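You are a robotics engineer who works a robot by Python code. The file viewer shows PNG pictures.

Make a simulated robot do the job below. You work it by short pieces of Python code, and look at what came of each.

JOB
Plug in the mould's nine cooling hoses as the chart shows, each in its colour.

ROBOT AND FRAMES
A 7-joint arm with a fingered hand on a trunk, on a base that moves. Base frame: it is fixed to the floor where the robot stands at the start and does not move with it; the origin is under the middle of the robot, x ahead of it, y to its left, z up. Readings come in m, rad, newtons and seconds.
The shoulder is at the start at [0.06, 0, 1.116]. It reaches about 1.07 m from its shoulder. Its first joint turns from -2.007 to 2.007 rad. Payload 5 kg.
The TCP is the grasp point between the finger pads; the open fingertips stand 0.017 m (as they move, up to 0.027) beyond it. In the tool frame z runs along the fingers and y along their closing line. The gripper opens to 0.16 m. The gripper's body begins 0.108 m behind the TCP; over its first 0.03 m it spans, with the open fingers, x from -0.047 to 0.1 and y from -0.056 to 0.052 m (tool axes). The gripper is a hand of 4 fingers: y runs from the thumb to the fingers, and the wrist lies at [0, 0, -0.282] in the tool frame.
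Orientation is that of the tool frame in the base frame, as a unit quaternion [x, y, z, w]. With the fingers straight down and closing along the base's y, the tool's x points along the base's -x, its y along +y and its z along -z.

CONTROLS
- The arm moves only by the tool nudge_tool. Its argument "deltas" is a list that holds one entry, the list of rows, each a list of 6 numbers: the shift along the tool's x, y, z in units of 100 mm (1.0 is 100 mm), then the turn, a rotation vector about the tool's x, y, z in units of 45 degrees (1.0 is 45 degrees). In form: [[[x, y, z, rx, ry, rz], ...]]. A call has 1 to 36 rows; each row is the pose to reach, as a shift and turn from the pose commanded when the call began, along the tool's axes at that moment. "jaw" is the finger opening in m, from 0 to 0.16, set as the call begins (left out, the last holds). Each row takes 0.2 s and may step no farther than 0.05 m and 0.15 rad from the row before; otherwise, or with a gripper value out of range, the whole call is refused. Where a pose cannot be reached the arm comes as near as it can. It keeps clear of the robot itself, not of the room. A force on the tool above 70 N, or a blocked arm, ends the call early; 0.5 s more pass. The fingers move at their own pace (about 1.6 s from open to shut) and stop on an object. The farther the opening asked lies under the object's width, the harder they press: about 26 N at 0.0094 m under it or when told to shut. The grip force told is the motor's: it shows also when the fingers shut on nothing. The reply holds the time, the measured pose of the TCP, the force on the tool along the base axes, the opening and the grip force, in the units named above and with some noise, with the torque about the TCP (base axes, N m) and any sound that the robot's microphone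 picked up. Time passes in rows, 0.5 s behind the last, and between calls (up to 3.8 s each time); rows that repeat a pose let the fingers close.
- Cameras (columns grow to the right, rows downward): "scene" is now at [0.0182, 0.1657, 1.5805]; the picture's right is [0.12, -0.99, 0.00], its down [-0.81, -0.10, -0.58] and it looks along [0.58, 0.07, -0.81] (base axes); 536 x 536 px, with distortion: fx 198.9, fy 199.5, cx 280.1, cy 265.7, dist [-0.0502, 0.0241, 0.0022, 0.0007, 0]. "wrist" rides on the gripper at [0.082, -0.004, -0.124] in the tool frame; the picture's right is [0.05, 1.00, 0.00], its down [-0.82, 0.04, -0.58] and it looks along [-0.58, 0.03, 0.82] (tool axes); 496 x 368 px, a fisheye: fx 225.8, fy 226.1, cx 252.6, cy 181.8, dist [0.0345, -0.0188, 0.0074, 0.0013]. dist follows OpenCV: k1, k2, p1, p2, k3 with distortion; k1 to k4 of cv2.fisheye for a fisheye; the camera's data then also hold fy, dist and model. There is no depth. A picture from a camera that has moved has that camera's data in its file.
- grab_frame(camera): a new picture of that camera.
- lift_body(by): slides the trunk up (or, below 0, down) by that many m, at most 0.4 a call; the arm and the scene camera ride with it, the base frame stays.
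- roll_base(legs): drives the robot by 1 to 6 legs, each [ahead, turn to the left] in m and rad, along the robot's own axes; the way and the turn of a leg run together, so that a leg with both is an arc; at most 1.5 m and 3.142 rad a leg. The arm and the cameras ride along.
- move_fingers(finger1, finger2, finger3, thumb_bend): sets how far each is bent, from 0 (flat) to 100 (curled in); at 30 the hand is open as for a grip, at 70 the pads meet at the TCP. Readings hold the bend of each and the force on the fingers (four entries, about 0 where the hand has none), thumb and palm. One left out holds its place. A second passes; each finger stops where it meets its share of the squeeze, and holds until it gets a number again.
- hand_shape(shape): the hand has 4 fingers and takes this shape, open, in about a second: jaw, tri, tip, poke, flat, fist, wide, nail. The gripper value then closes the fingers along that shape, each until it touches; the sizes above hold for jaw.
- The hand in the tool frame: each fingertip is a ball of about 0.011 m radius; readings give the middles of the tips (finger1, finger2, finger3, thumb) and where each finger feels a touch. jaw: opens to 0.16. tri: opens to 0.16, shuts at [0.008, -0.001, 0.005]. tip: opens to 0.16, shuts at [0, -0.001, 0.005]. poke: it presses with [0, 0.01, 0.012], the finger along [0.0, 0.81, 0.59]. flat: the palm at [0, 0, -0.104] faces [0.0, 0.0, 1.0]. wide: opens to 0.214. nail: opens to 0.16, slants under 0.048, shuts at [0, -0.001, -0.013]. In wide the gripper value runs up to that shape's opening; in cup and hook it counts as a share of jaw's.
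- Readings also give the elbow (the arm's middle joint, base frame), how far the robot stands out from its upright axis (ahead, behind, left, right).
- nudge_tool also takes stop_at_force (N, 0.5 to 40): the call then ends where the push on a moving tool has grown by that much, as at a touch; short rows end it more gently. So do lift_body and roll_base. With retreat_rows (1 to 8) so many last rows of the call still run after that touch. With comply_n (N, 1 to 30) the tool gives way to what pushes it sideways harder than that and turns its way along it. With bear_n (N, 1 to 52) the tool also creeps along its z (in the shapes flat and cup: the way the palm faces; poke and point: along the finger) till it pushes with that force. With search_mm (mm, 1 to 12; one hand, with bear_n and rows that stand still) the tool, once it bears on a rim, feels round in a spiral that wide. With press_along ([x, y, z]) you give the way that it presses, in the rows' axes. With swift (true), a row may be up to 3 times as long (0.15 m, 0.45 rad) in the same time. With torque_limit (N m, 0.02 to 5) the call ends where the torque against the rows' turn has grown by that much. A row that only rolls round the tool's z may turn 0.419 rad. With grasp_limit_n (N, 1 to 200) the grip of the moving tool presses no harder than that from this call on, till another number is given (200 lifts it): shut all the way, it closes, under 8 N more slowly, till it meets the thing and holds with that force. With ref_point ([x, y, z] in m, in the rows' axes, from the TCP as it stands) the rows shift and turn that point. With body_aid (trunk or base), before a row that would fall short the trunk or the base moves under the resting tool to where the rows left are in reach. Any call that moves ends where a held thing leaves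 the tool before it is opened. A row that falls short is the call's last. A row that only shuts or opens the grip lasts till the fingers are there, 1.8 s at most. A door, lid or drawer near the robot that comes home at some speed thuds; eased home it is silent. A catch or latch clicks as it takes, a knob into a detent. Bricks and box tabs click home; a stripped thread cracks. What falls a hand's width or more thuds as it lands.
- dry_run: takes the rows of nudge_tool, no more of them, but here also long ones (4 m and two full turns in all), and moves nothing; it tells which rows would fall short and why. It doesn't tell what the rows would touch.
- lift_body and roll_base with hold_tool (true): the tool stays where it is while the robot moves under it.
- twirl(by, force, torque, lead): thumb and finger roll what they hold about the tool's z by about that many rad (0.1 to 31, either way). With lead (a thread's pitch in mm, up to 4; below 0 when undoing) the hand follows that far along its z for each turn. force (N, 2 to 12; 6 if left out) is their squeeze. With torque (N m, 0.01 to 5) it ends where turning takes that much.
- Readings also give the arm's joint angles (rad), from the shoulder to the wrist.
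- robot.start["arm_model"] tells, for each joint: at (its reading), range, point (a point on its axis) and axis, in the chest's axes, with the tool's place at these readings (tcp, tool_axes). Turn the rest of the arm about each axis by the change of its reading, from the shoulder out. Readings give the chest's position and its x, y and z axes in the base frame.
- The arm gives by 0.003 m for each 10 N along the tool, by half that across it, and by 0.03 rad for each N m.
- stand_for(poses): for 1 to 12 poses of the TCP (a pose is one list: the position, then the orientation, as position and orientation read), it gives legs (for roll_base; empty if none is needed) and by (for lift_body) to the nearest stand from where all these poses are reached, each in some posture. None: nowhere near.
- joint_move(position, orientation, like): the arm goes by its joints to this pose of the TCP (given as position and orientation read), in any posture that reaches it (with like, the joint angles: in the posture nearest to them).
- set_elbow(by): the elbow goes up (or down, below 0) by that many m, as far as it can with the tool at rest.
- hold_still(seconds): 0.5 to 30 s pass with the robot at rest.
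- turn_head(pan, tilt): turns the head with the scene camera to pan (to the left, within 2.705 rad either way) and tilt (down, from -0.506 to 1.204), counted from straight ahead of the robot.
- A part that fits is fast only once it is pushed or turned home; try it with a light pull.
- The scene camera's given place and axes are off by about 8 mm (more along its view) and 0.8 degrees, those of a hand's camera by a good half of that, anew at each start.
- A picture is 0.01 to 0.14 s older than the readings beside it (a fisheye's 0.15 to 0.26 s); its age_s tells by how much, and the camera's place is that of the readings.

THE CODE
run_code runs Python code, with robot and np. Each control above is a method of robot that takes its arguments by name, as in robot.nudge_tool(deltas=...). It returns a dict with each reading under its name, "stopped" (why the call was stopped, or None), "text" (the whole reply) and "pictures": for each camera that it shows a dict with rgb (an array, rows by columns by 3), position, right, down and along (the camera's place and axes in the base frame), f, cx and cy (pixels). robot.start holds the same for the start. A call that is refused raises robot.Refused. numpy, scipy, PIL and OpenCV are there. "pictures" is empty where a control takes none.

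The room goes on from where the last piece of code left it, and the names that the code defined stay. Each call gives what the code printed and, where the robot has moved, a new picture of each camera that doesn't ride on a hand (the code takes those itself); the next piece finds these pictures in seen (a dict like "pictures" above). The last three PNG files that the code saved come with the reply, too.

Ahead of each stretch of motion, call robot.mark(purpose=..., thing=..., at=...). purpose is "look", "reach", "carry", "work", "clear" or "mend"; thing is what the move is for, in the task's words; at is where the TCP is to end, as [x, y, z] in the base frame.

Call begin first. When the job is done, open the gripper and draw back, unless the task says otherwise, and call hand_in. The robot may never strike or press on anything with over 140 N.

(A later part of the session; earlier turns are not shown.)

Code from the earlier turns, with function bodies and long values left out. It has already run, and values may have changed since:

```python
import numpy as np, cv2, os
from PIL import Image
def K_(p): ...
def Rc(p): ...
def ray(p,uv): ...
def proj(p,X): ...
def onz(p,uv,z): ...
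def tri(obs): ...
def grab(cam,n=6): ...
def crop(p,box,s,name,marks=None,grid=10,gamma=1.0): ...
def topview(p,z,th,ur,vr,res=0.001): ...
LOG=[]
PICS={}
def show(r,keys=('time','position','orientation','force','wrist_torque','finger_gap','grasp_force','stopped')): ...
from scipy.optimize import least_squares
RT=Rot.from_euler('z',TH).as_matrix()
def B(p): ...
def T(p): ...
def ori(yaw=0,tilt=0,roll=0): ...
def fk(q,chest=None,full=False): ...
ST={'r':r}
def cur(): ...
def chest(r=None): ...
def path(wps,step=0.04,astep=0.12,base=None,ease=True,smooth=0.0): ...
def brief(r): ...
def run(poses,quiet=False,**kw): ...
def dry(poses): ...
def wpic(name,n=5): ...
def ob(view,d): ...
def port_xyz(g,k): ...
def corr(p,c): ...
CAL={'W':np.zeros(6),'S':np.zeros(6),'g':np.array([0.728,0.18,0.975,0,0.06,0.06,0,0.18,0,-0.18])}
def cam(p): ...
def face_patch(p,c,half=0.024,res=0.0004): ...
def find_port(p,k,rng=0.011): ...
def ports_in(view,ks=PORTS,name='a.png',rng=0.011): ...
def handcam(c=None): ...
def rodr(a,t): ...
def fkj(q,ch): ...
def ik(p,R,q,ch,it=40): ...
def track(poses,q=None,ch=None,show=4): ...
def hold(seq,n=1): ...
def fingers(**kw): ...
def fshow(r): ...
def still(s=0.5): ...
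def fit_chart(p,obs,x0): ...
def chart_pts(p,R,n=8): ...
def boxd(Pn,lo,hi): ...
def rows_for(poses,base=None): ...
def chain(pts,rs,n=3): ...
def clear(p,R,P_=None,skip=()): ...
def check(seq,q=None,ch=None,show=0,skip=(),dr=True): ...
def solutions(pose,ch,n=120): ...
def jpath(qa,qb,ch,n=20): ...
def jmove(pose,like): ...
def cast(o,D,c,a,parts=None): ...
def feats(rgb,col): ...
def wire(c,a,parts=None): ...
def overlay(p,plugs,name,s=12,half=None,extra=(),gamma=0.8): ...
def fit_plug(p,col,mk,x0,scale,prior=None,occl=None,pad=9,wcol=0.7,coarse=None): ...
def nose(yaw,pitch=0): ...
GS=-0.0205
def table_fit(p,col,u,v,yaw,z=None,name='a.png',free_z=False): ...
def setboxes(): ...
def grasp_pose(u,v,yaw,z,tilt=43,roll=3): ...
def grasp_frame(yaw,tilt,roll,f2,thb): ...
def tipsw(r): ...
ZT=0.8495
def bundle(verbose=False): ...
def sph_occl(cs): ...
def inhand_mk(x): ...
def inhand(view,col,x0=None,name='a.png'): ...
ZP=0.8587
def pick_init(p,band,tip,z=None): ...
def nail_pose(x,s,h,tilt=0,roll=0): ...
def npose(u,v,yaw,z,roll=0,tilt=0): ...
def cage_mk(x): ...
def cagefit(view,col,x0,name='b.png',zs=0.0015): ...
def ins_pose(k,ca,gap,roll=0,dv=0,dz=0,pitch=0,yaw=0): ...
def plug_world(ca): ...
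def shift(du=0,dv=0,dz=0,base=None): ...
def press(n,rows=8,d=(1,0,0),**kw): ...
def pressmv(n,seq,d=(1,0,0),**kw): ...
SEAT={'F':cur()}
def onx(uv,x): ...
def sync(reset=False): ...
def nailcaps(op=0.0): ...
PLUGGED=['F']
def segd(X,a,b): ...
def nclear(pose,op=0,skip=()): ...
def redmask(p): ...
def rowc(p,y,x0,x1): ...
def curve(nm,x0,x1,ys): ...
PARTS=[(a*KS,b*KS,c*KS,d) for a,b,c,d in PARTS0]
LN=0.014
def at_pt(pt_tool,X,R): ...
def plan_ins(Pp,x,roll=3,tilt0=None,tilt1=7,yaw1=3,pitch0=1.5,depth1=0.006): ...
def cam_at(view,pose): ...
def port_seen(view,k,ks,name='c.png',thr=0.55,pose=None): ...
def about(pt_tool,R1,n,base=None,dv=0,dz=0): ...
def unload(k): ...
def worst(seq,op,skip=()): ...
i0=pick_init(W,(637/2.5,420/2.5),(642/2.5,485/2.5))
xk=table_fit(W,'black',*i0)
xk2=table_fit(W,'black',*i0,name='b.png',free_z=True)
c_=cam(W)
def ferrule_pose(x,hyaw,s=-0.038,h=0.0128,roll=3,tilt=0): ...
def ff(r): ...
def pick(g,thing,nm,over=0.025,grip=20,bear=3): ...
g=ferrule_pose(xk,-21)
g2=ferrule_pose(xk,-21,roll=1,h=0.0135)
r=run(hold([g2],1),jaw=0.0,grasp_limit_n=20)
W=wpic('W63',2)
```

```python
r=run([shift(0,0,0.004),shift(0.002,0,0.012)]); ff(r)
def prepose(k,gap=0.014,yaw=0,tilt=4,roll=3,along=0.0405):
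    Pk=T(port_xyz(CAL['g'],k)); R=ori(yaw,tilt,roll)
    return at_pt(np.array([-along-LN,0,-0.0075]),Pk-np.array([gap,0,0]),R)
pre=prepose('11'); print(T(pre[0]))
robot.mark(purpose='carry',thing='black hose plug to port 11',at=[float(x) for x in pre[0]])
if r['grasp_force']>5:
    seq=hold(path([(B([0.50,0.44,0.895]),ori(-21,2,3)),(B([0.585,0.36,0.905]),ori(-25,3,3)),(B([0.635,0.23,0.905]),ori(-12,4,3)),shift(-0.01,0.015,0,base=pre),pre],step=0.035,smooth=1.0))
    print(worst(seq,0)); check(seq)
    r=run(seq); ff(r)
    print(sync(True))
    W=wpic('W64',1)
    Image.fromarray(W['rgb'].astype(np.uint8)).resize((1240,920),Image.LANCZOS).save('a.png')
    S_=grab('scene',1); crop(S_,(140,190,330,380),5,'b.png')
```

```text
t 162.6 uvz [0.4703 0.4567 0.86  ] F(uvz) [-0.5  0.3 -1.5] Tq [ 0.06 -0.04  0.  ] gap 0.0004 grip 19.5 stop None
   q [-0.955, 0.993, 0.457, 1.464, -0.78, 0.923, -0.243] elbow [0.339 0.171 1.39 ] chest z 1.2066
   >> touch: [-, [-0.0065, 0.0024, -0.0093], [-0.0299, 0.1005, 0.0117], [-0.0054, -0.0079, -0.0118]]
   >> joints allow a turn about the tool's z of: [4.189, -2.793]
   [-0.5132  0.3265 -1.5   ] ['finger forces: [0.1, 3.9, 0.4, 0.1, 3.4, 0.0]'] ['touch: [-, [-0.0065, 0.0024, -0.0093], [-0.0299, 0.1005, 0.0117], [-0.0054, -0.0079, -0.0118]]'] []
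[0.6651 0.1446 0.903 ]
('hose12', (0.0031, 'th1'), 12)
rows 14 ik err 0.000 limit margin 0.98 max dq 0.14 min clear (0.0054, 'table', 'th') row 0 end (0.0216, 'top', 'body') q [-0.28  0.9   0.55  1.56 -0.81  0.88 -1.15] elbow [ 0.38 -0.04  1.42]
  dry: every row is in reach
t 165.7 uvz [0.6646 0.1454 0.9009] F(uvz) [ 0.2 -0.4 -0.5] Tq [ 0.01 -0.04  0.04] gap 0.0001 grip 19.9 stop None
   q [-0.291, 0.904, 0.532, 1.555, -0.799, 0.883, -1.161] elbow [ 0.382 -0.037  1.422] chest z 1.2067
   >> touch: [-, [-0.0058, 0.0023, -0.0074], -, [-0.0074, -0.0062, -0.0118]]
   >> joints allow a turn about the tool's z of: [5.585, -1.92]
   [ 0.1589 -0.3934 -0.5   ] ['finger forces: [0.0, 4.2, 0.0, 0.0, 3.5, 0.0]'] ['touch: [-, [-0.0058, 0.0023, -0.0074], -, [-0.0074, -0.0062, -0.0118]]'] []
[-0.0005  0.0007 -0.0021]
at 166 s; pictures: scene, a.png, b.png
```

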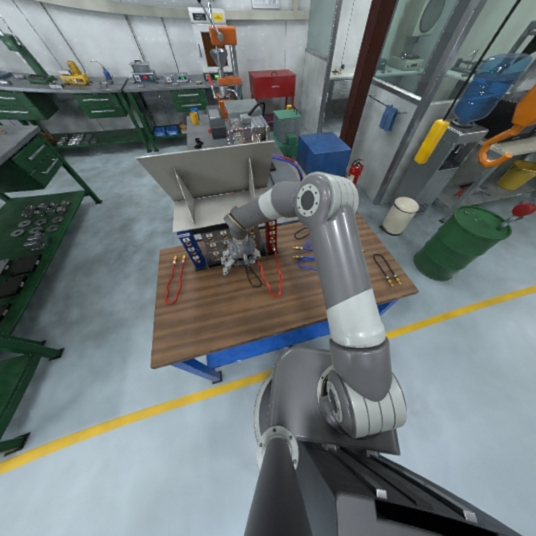

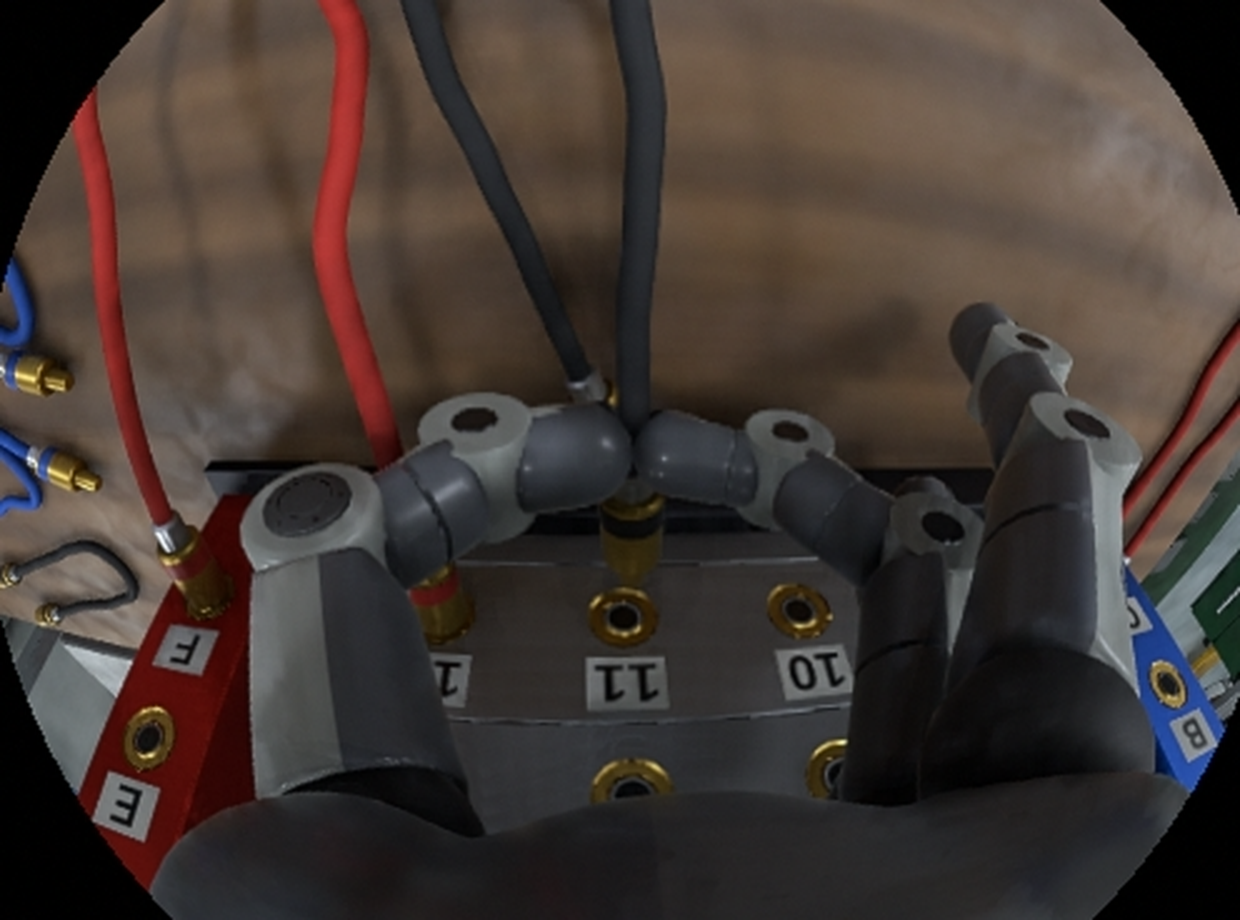

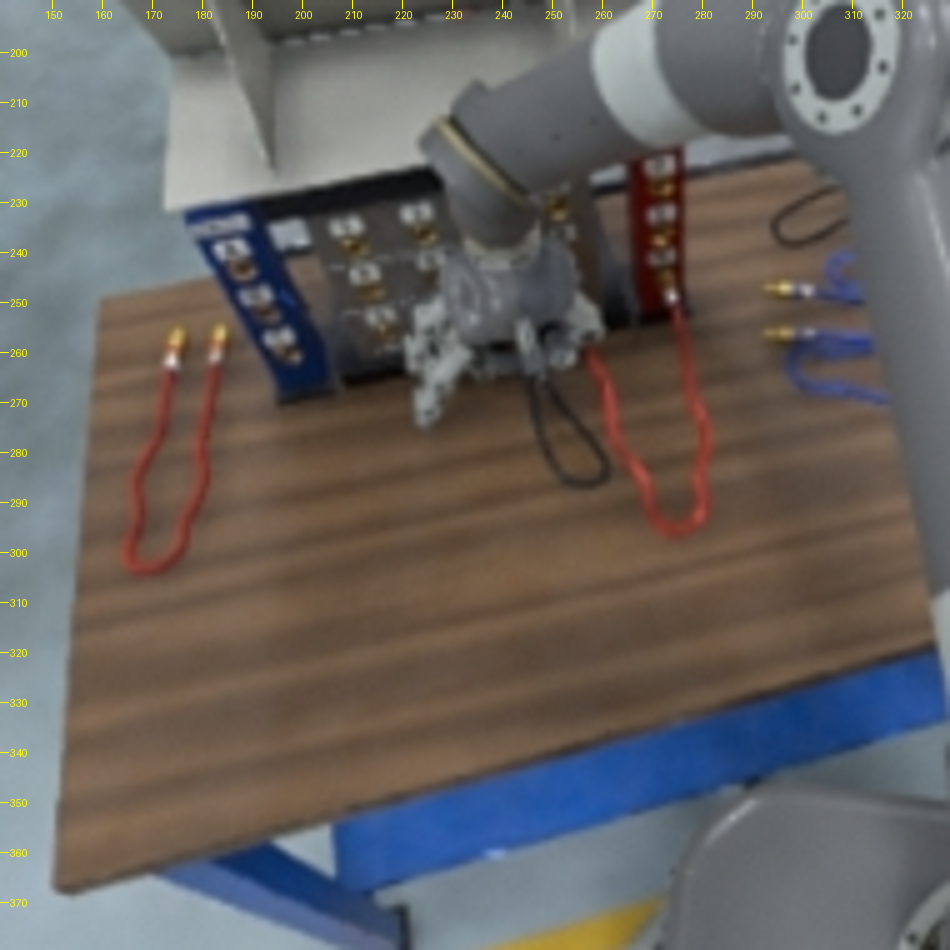

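```python
W=wpic('W65',4)
x3=cagefit('W65','black',np.array([0.0,-0.0085,0.0425,5,0])); print(x3)
Pp=port_seen('W65','11',['11','10']); print(Pp)
crop(W,(220,180,290,265),12,'a.png',gamma=0.5)
print(plug_world(cage_mk(x3)))
```

```text
cage: y -0.0012 z -0.0103 along 0.0416 pitch 8.4 yaw 2.0 cost 746
[-0.0012 -0.0103  0.0416  8.4152  1.9893]
  port 11 score 0.64 off [-0.0007 -0.0008]
  port 10 score 0.72 off [-0.0001 -0.002 ]
[0.733  0.1434 0.9134]
(array([0.7054, 0.1453, 0.9078]), array([0.7198, 0.1459, 0.9066]), np.float64(2.2763815334707114), np.float64(-4.617234204136648))
at 166 s; pictures: b.png, c.png, a.png
```

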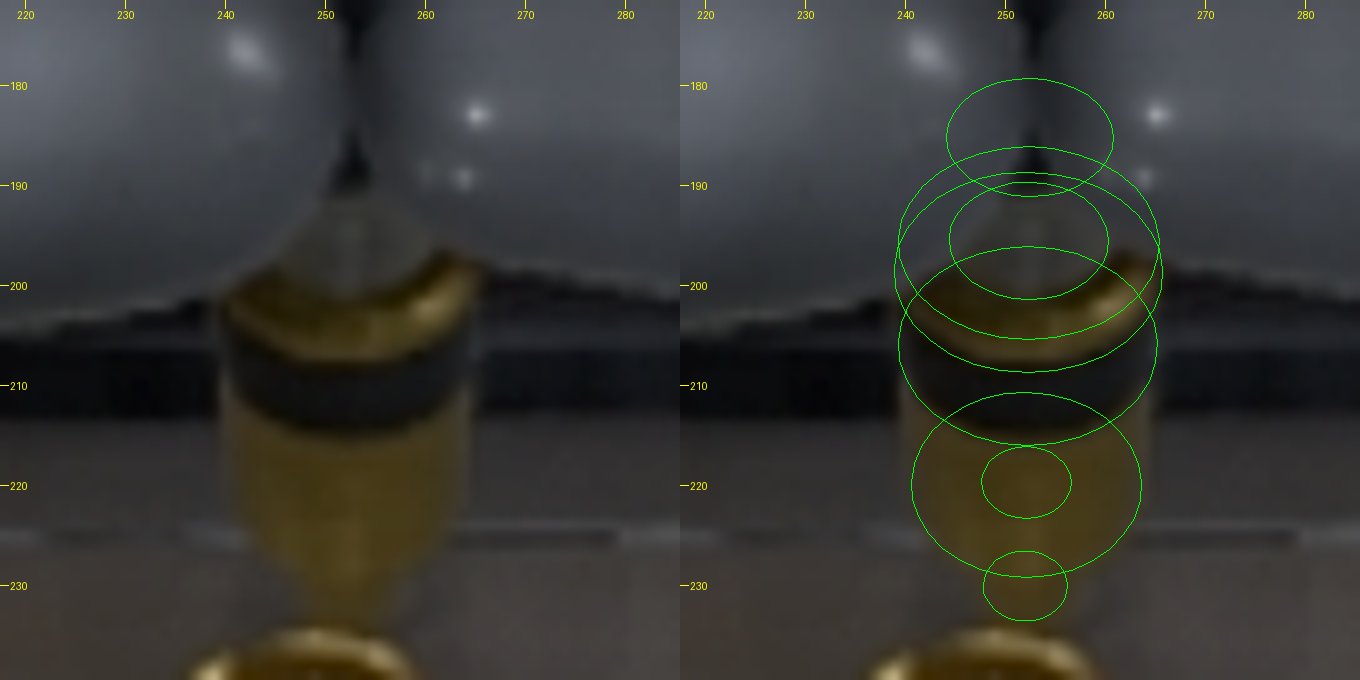

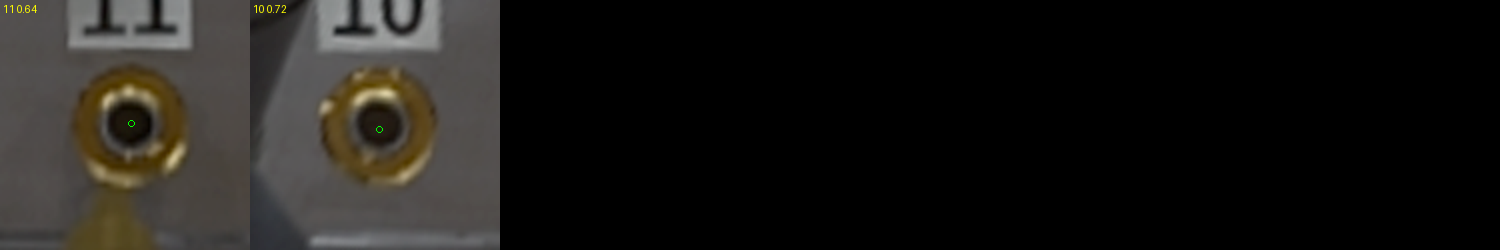

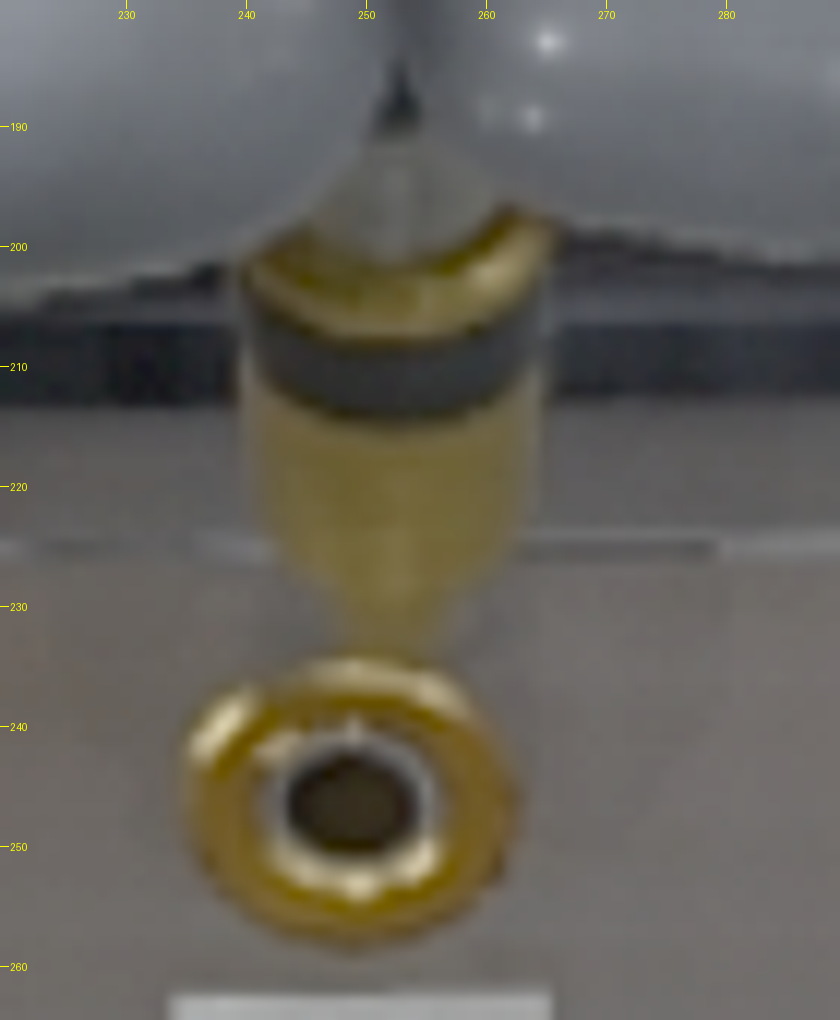

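```python
PARTS[0]=(0,0.014,0.0039,1)
def dark_centre(p,uv,rad=8):
    im=p['rgb'].astype(float).sum(2); x0,y0=int(round(uv[0])),int(round(uv[1]))
    ys,xs=np.mgrid[y0-rad:y0+rad+1,x0-rad:x0+rad+1]; v=im[y0-rad:y0+rad+1,x0-rad:x0+rad+1]
    m=((xs-uv[0])**2+(ys-uv[1])**2<=rad**2); lo=np.percentile(v[m],15); hi=np.percentile(v[m],70)
    w=np.clip((0.5*(lo+hi)+0.25*(hi-lo)-v)/(0.5*(hi-lo)),0,1)*m
    return np.array([(w*xs).sum()/w.sum(),(w*ys).sum()/w.sum()])
def port_px(view,k,uv,pose=None):
    c_=cam_at(view,pose or ST['cmd']); Pk=T(port_xyz(CAL['g'],k)); d=ray(c_,np.array(uv,float))
    if isinstance(d,tuple): d=d[-1]
    o=T(np.array(c_['position'])); d=RT.T@d
    return o+d*(Pk[0]-o[0])/d[0]
uv=dark_centre(W,(249,246.5),7); Pp=port_px('W65','11',uv); print(uv,Pp)
x3=cagefit('W65','black',x3); print(x3)
def entry(Pp,x,gap,roll=3,tilt_min=3.5,pitch0=1.0,yaw_min=-30):
    c,a=cage_mk(x); nt=c+LN*a
    def res(z):
        d=RT.T@ori(z[0],z[1],roll)@a
        return [np.degrees(np.arctan2(d[1],d[0])),np.degrees(np.arcsin(d[2]))-pitch0]
    y0,t0=least_squares(res,[0,3]).x
    t0=max(t0,tilt_min); y0=max(y0,yaw_min); R0=ori(y0,t0,roll); d0=RT.T@R0@a
    print('entry yaw %.1f tilt %.1f; plug yaw %.1f pitch %.1f'%(y0,t0,np.degrees(np.arctan2(d0[1],d0[0])),np.degrees(np.arcsin(d0[2]))))
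    return at_pt(nt,Pp-np.array([gap,0,0]),R0)
A=entry(Pp,x3,0.003); print(T(A[0]),nclear(A,0))
robot.mark(purpose='carry',thing='black hose plug to port 11',at=[float(x) for x in A[0]])
r=run(hold(path([A],step=0.007,astep=0.05))); ff(r)
W=wpic('W66',3)
def alignview(view,x,name='a.png',box=(225,200,285,260)):
    p=PICS[view]; c,a=cage_mk(x); Hc=handcam()
    print('model tip px',proj(Hc,c+LN*a),'tip+3mm',proj(Hc,c+(LN+0.003)*a),'shoulder',proj(Hc,c))
    crop(p,box,16,name,gamma=0.55,grid=5)
alignview('W66',x3)
```

```text
[248.8799 246.4634] [0.733  0.1435 0.9132]
cage: y -0.0009 z -0.0150 along 0.0370 pitch 10.1 yaw 1.5 cost 689
[-0.0009 -0.015   0.037  10.1058  1.4816]
entry yaw -1.4 tilt 11.0; plug yaw 0.0 pitch 1.0
[0.6818 0.1451 0.8977] {'hose12': (-0.0001, 'th1'), 'mould': (0.0104, 'f30'), 'plug12': (0.0121, 'th1'), 'bot': (0.0281, 'f30')}
t 166.9 uvz [0.6776 0.1453 0.899 ] F(uvz) [-10.1  -0.   -1.3] Tq [-0.   -0.09 -0.01] gap 0.0001 grip 20.2 stop None
   q [-0.323, 0.864, 0.475, 1.635, -0.831, 0.684, -0.976] elbow [ 0.375 -0.031  1.43 ] chest z 1.2072
   >> touch: [-, [-0.0054, 0.0029, -0.0078], -, [-0.0067, -0.0083, -0.0112]]
   >> joints allow a turn about the tool's z of: [5.411, -2.094]
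   [-10.1236  -0.0482  -1.3   ] ['finger forces: [0.0, 6.3, 0.1, 0.0, 6.1, 0.0]'] ['touch: [-, [-0.0054, 0.0029, -0.0078], -, [-0.0067, -0.0083, -0.0112]]'] []
model tip px [251.9286 229.5857] tip+3mm [251.8757 231.6262] shoulder [252.1961 219.2483]
at 167 s; pictures: scene, b.png, a.png
```

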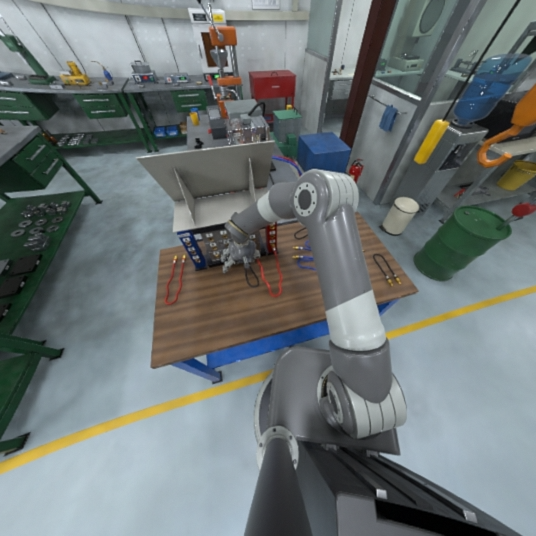

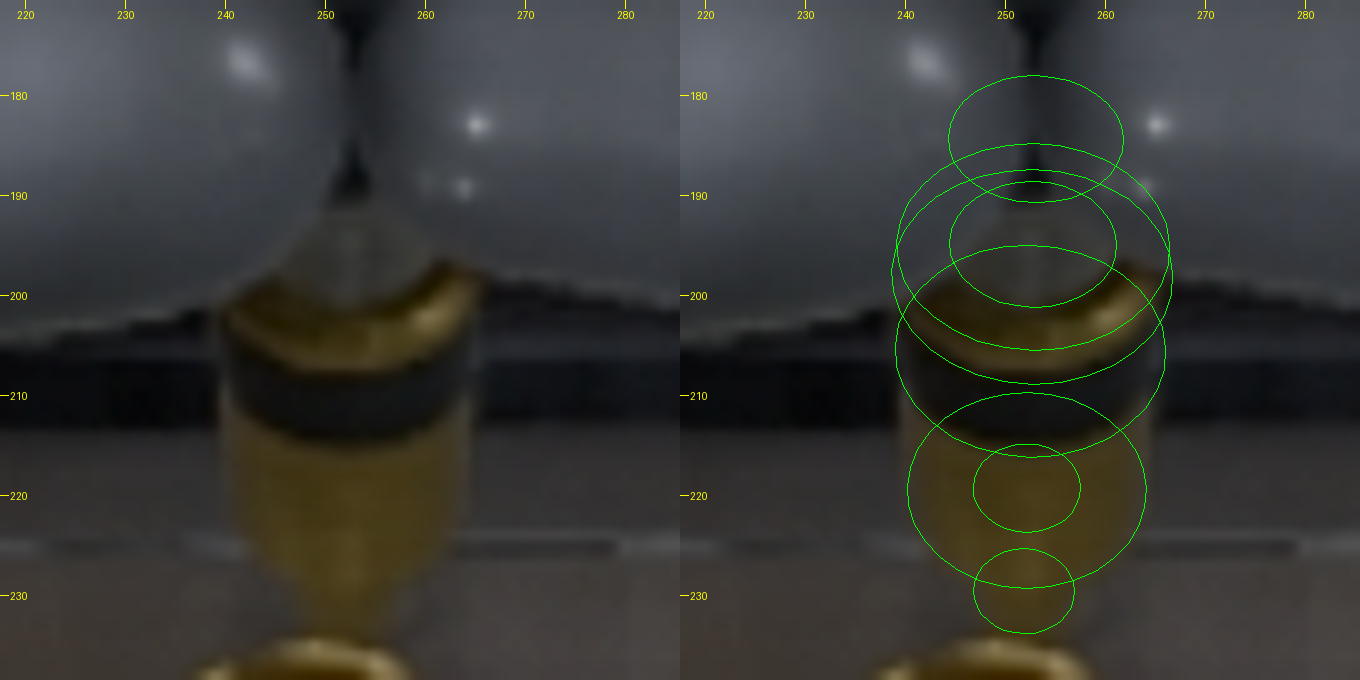

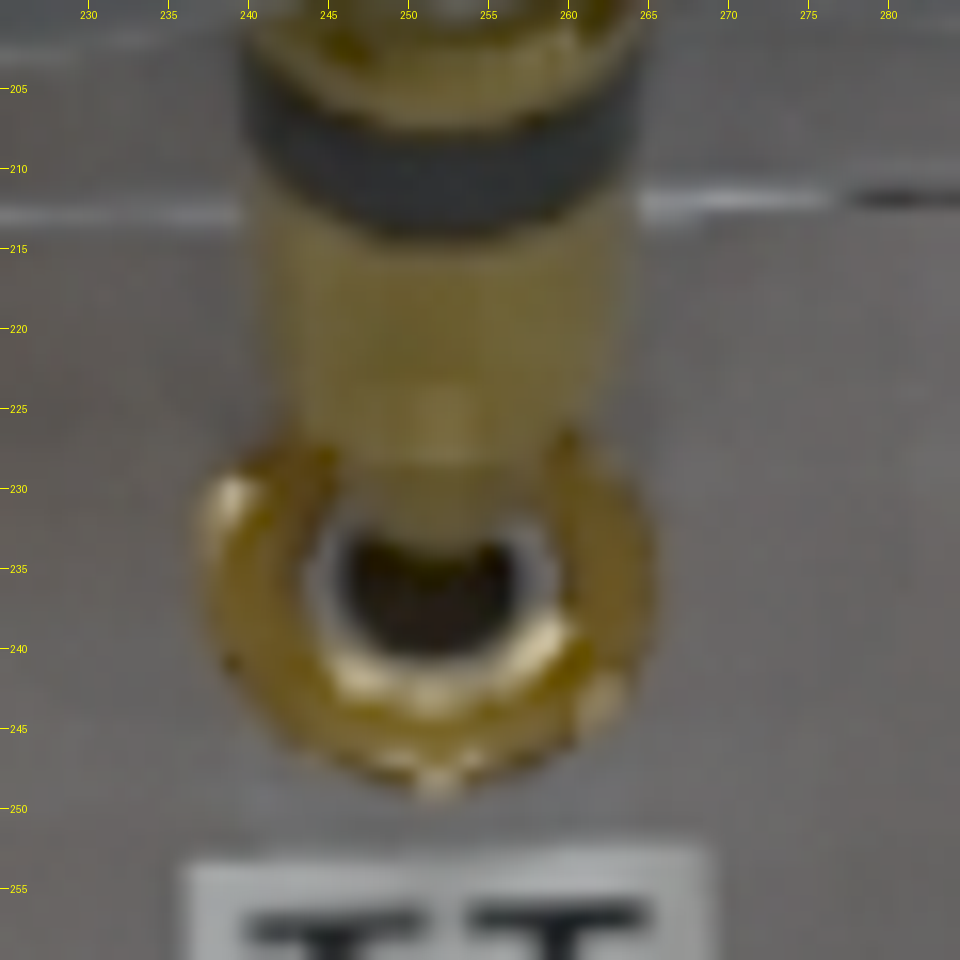

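```python
robot.mark(purpose='work',thing='black hose plug into port 11',at=[float(x) for x in shift(0.01,0,0.0048)[0]])
dv,dz=-0.0004,0.0048
r=run([shift(-0.0075,0,0.0),shift(-0.0085,dv,dz*0.6),shift(-0.0075,dv,dz)]+[shift(du,dv,dz) for du in(-0.004,0.0,0.004)],stop_at_force=12); ff(r)
W=wpic('W67',2); alignview('W67',x3)
```

```text
t 168.7 uvz [0.6844 0.1451 0.9023] F(uvz) [-6.4 -0.7 -1. ] Tq [-0.03 -0.05 -0.01] gap 0.0001 grip 20.2 stop None
   q [-0.318, 0.866, 0.482, 1.613, -0.827, 0.707, -1.0] elbow [ 0.374 -0.032  1.429] chest z 1.2072
   >> touch: [-, [-0.0059, 0.0018, -0.0082], -, [-0.0058, -0.0068, -0.0109]]
   >> joints allow a turn about the tool's z of: [5.411, -2.094]
   [-6.3661 -0.6655 -1.    ] ['finger forces: [0.0, 5.7, 0.1, 0.0, 5.1, 0.0]'] ['touch: [-, [-0.0059, 0.0018, -0.0082], -, [-0.0058, -0.0068, -0.0109]]'] []
model tip px [251.9286 229.5857] tip+3mm [251.8757 231.6262] shoulder [252.1961 219.2483]
at 169 s; pictures: scene, a.png
```

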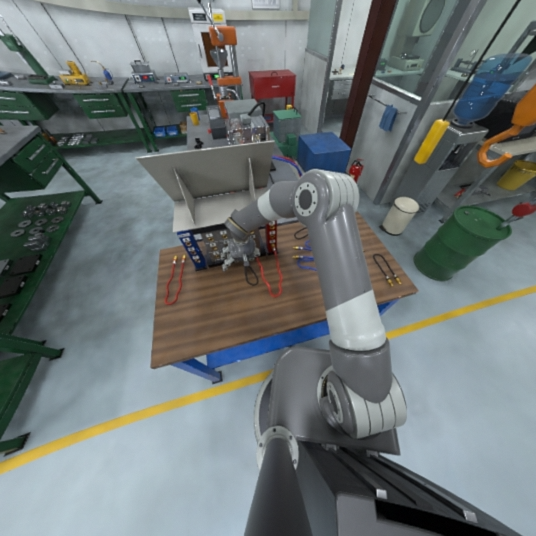

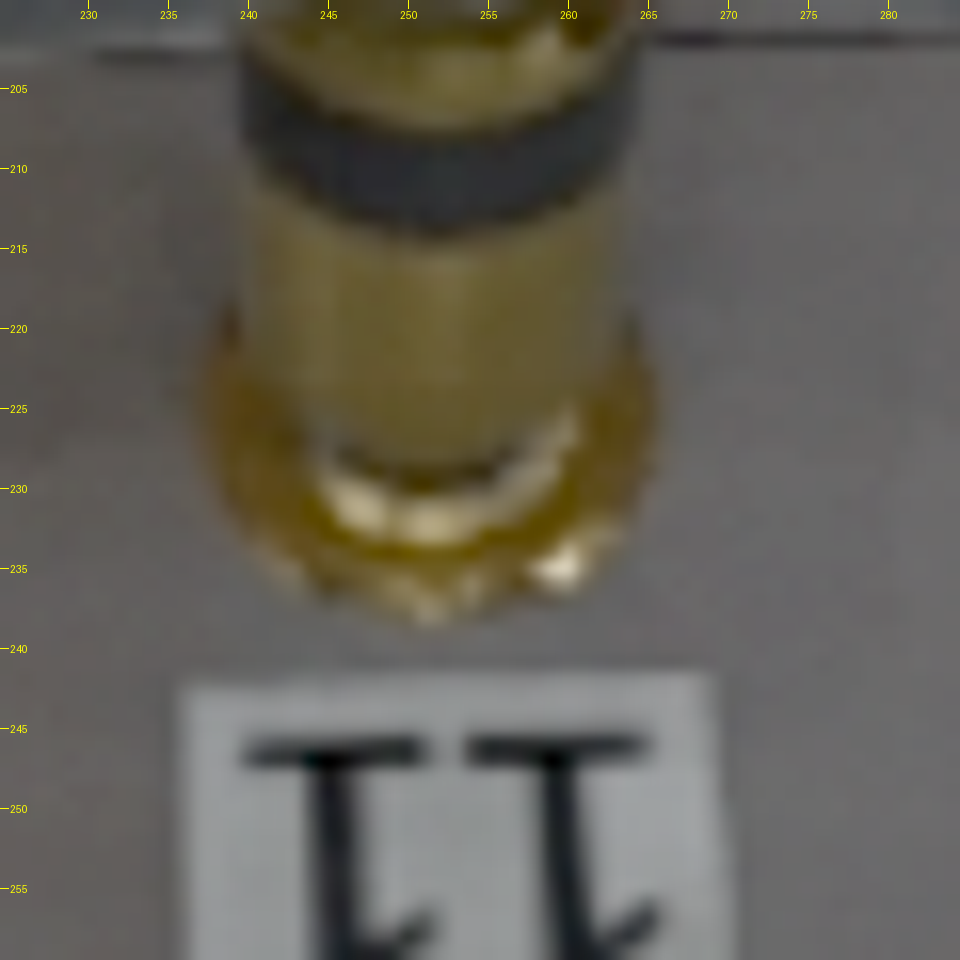

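```python
fe=np.array([-0.006,-0.002,-0.009])
seq=hold(about(fe,ori(2,11,2),2,dz=0.0005),5); print(nclear(shift(0.004,base=seq[-1]),0))
r=pressmv(24,seq,grasp_limit_n=25); ff(r)
W=wpic('W68',3)
Image.fromarray(W['rgb'].astype(np.uint8)).resize((1240,920),Image.LANCZOS).save('a.png')
S_=grab('scene',2); crop(S_,(200,220,300,320),9,'b.png')
```

```text
{'hose12': (0.0032, 'th1'), 'plug12': (0.0061, 'th1'), 'mould': (0.0088, 'f30'), 'top': (0.0215, 'body0')}
   (ended 0.0064 m, 0.006 rad off the last row)
t 170.2 uvz [0.692  0.1451 0.9036] F(uvz) [-17.3  -1.1   1.1] Tq [ 0.01 -0.21 -0.12] gap 0.0001 grip 24.9 stop None
   q [-0.318, 0.887, 0.49, 1.576, -0.843, 0.742, -1.073] elbow [ 0.378 -0.031  1.425] chest z 1.2066
   >> touch: [-, [-0.0051, 0.0021, -0.0088], -, [-0.0063, -0.0061, -0.0106]]
   >> joints allow a turn about the tool's z of: [5.585, -2.094]
   >> heard: snap
   [-20.2168  -1.3044   0.7   ] ['finger forces: [0.0, 10.7, 0.0, 0.0, 13.6, 0.0]'] ['touch: [-, [-0.0051, 0.0021, -0.0088], -, [-0.0063, -0.0061, -0.0106]]'] ['heard: snap']
at 171 s; pictures: scene, a.png, b.png
```

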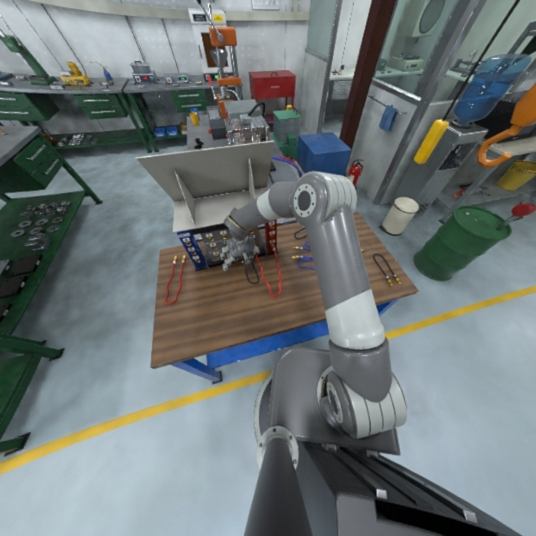

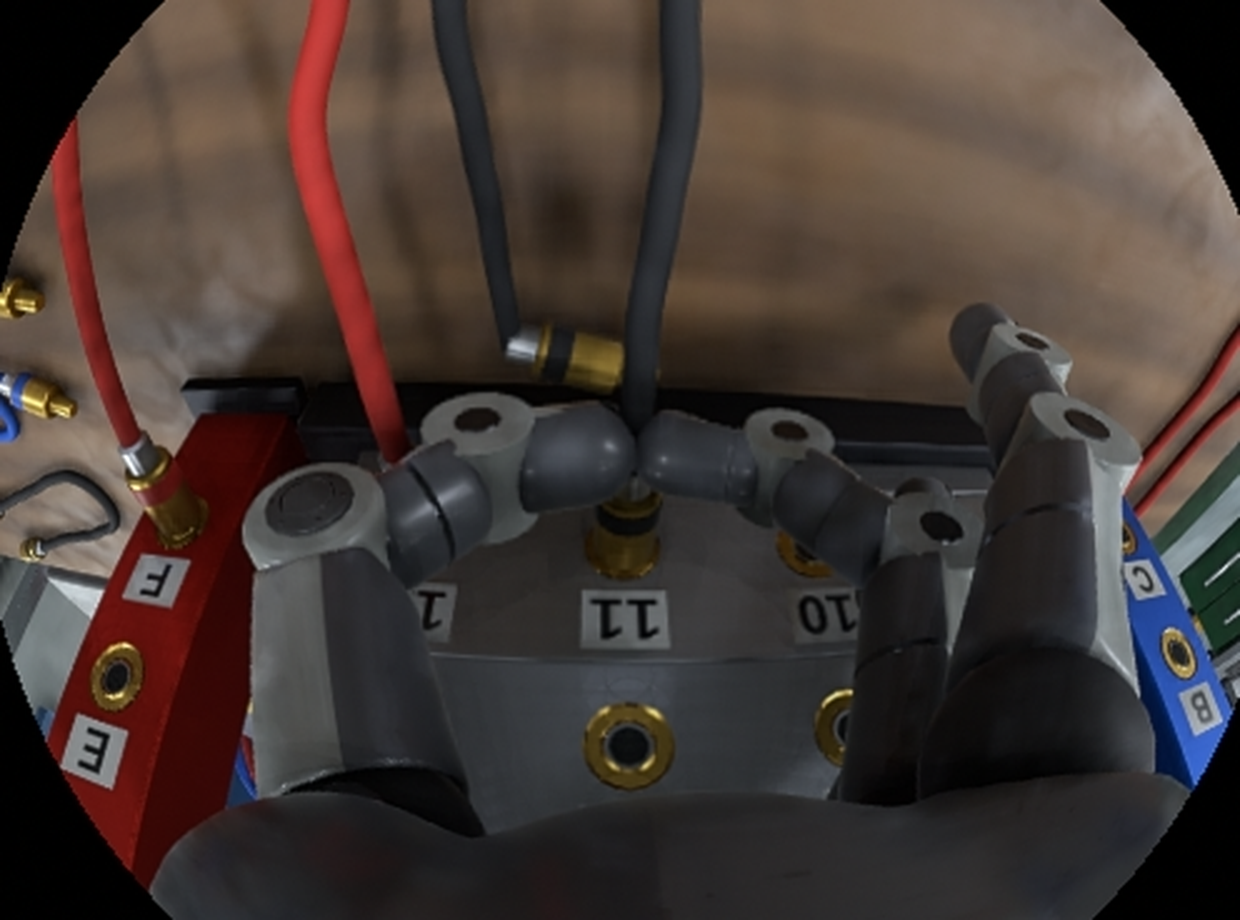

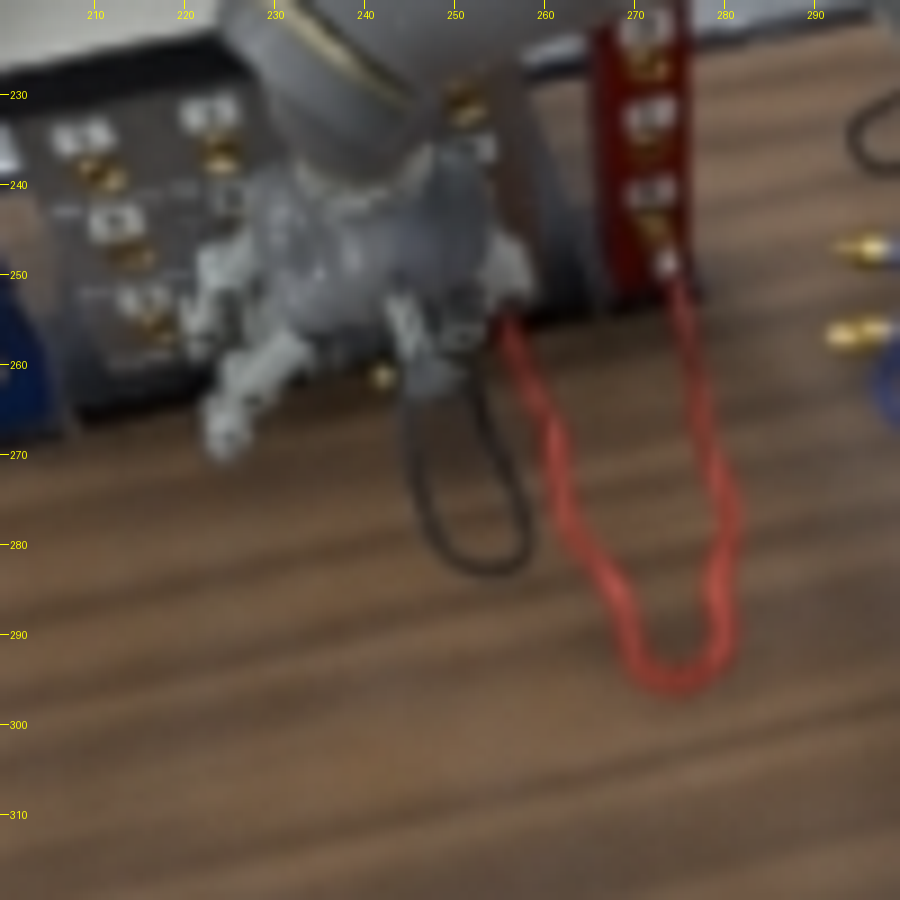

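```python
SEAT['11']=cur(); PLUGGED.append('11')
c_=cam(W)
for uv in [(510,345),(500,280),(480,170),(455,60),(448,5)]: print(uv,T(onz(c_,np.array(uv)/2.5,ZT+0.005)))
unload('11')
hv=npose(0.588,0.108,5,ZT+0.0125+0.075,roll=3,tilt=0)
up=shift(-0.008,0.0,0.028)
seq=hold([ST['cmd']],0)+hold(path([up,hv],step=0.03,smooth=1.0))
print(worst(seq,1,skip=('11',))); check(seq)
robot.mark(purpose='reach',thing='free leg of the black hose',at=[float(x) for x in hv[0]])
r=run(seq,jaw=0.02)
print(sync(True))
W=wpic('W69',3)
Image.fromarray(W['rgb'].astype(np.uint8)).resize((1240,920),Image.LANCZOS).save('a.png')
```

```text
(510, 345) [0.703  0.1038 0.8545]
(500, 280) [0.6779 0.1021 0.8545]
(480, 170) [0.6418 0.0982 0.8545]
(455, 60) [0.61   0.0928 0.8545]
(448, 5) [0.5949 0.0915 0.8545]
pull [ 3.3867  0.3006 -0.1   ] tcp [0.6914 0.1431 0.9046]
('hose12', (-0.005, 'th1'), 0)
rows 8 ik err 0.000 limit margin 0.76 max dq 0.05 min clear (0.0079, 'mould', 'f3') row 0 end (0.0573, 'table', 'th') q [-0.16  0.76  0.6   1.8  -0.75  0.86 -1.26] elbow [ 0.34 -0.07  1.47]
  dry: every row is in reach
   (ended 0.1090 m, 0.210 rad off the last row)
t 172.6 uvz [0.6898 0.1437 0.9055] F(uvz) [-0.4 -2.9  4.5] Tq [ 0.01  0.02 -0.02] gap 0.0021 grip 0.0 stop stopped in row 1: the force on the tool passed its limit at 97 N (the readings are from after the stop); the commanded pose is now the measured one
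   q [-0.319, 0.874, 0.487, 1.595, -0.845, 0.724, -1.058] elbow [ 0.373 -0.03   1.43 ] chest z 1.2071
   >> touch: [-, -, -, [-0.0068, -0.0062, -0.0101]]
   >> joints allow a turn about the tool's z of: [5.585, -2.094]
   >> stops so far: 1, the hardest at 97 N
   >> stopped in row 1: the force on the tool passed its limit at 97 N (the readings are from after the stop); the commanded pose is now the measured one
[0. 0. 0.]
at 173 s; hardest force stop 97 N; pictures: scene, a.png
```

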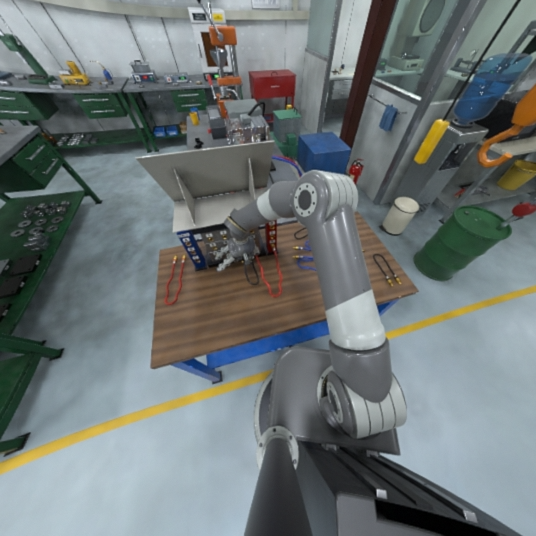

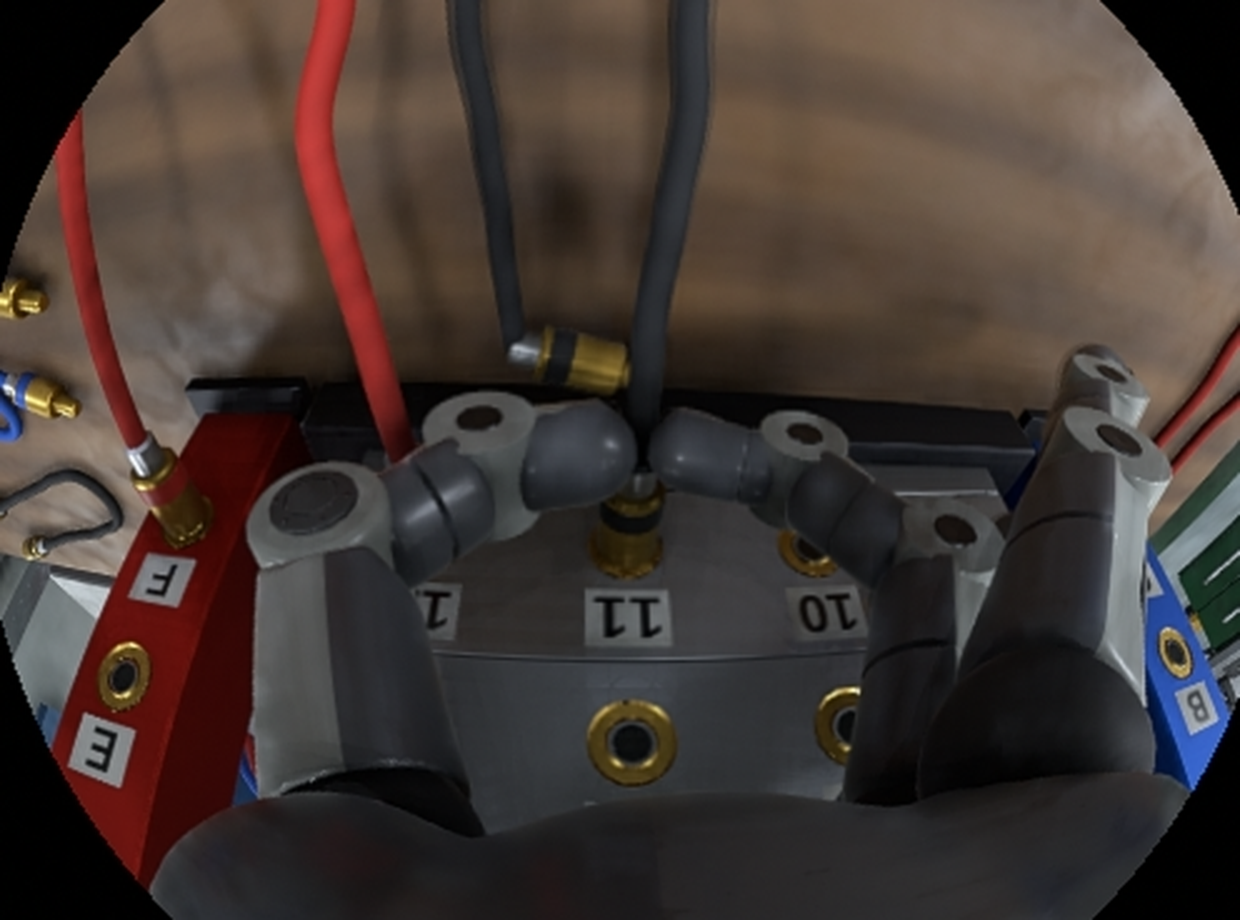

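```python
print(LOG[-2]); print(); print(LOG[-1])
W=wpic('W70',4)
ims=[]
for nm in ('W68','W70'):
    crop(PICS[nm],(90,130,470,260),3,'t.png',gamma=0.6); ims.append(np.array(Image.open('t.png').convert('RGB')))
Image.fromarray(np.vstack(ims)).save('a.png'); os.remove('t.png')
crop(W,(215,150,295,240),11,'b.png',gamma=0.55)
print(nclear(cur(),0),nclear(cur(),1))
```

```text
time: 171.9
position: [0.5805, 0.4019, 0.9046]
orientation: [-0.213, 0.972, 0.04, 0.092]
force: [3.0, 1.6, -0.1]
wrist_torque: [0.01, 0.04, -0.03]
finger_gap: 0.0001
grasp_force: 25.1
shape: nail
bend: [27.0, 75.0, 27.0, 86.0]
finger forces: [0.1, 8.8, 0.0, 0.0, 6.9, 0.0]
fingertips: [[0.0305, 0.0942, 0.0033], [0.0005, 0.0081, -0.0118], [-0.0302, 0.0936, 0.004], [-0.0006, -0.0138, -0.0141]]
touch: [-, [-0.0054, 0.0007, -0.0053], -, [-0.0065, -0.0076, -0.0109]]
joint angles: [-0.318, 0.874, 0.489, 1.595, -0.845, 0.724, -1.063]
elbow: [0.3606, 0.1163, 1.4297]
joints allow a turn about the tool's z of: [5.585, -2.094]
trunk travel left (down, up): [-0.816, 0.174]
robot x, y, heading: [0.0016, 0.0005, -0.001]
stands out: [0.621, 0.302, 0.517, 0.345]
chest position: [0.0017, -0.0002, 1.207]
chest axes: [[1.0, -0.0002, -0.0003], [0.0002, 1.0, -0.0003], [0.0003, 0.0003, 1.0]]
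head pan, tilt: [0.117, 0.953]

time: 172.6
position: [0.5788, 0.4018, 0.9055]
orientation: [-0.211, 0.972, 0.04, 0.093]
force: [0.7, -2.8, 4.5]
wrist_torque: [0.0, 0.02, -0.02]
finger_gap: 0.0021
grasp_force: 0.0
shape: nail
bend: [3.0, 74.0, 4.0, 85.0]
finger forces: [0.1, 0.0, 0.1, 0.1, 2.2, 0.1]
fingertips: [[0.0305, 0.1217, -0.012], [0.0002, 0.0123, -0.0117], [-0.0304, 0.1224, -0.0124], [0.0004, -0.0151, -0.013]]
touch: [-, -, -, [-0.0068, -0.0062, -0.0101]]
joint angles: [-0.319, 0.874, 0.487, 1.595, -0.845, 0.724, -1.058]
elbow: [0.3555, 0.1182, 1.4303]
joints allow a turn about the tool's z of: [5.585, -2.094]
trunk travel left (down, up): [-0.816, 0.174]
robot x, y, heading: [0.0013, 0.0005, -0.001]
stands out: [0.621, 0.302, 0.541, 0.345]
chest position: [-0.0008, 0.0011, 1.2071]
chest axes: [[1.0, -0.0001, 0.0003], [0.0001, 1.0, 0.0002], [-0.0003, -0.0002, 1.0]]
head pan, tilt: [0.117, 0.953]
stops so far: 1, the hardest at 97 N
stopped in row 1: the force on the tool passed its limit at 97 N (the readings are from after the stop); the commanded pose is now the measured one
{'hose11': (-0.0051, 'f20'), 'plug11': (0.0004, 'f20'), 'hose12': (0.004, 'th1'), 'plug12': (0.0068, 'th1')} {'hose12': (-0.004, 'th1'), 'plug12': (-0.0002, 'th1'), 'hose11': (0.0047, 'f20'), 'plug11': (0.0077, 'f20')}
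at 173 s; pictures: a.png, b.png
```

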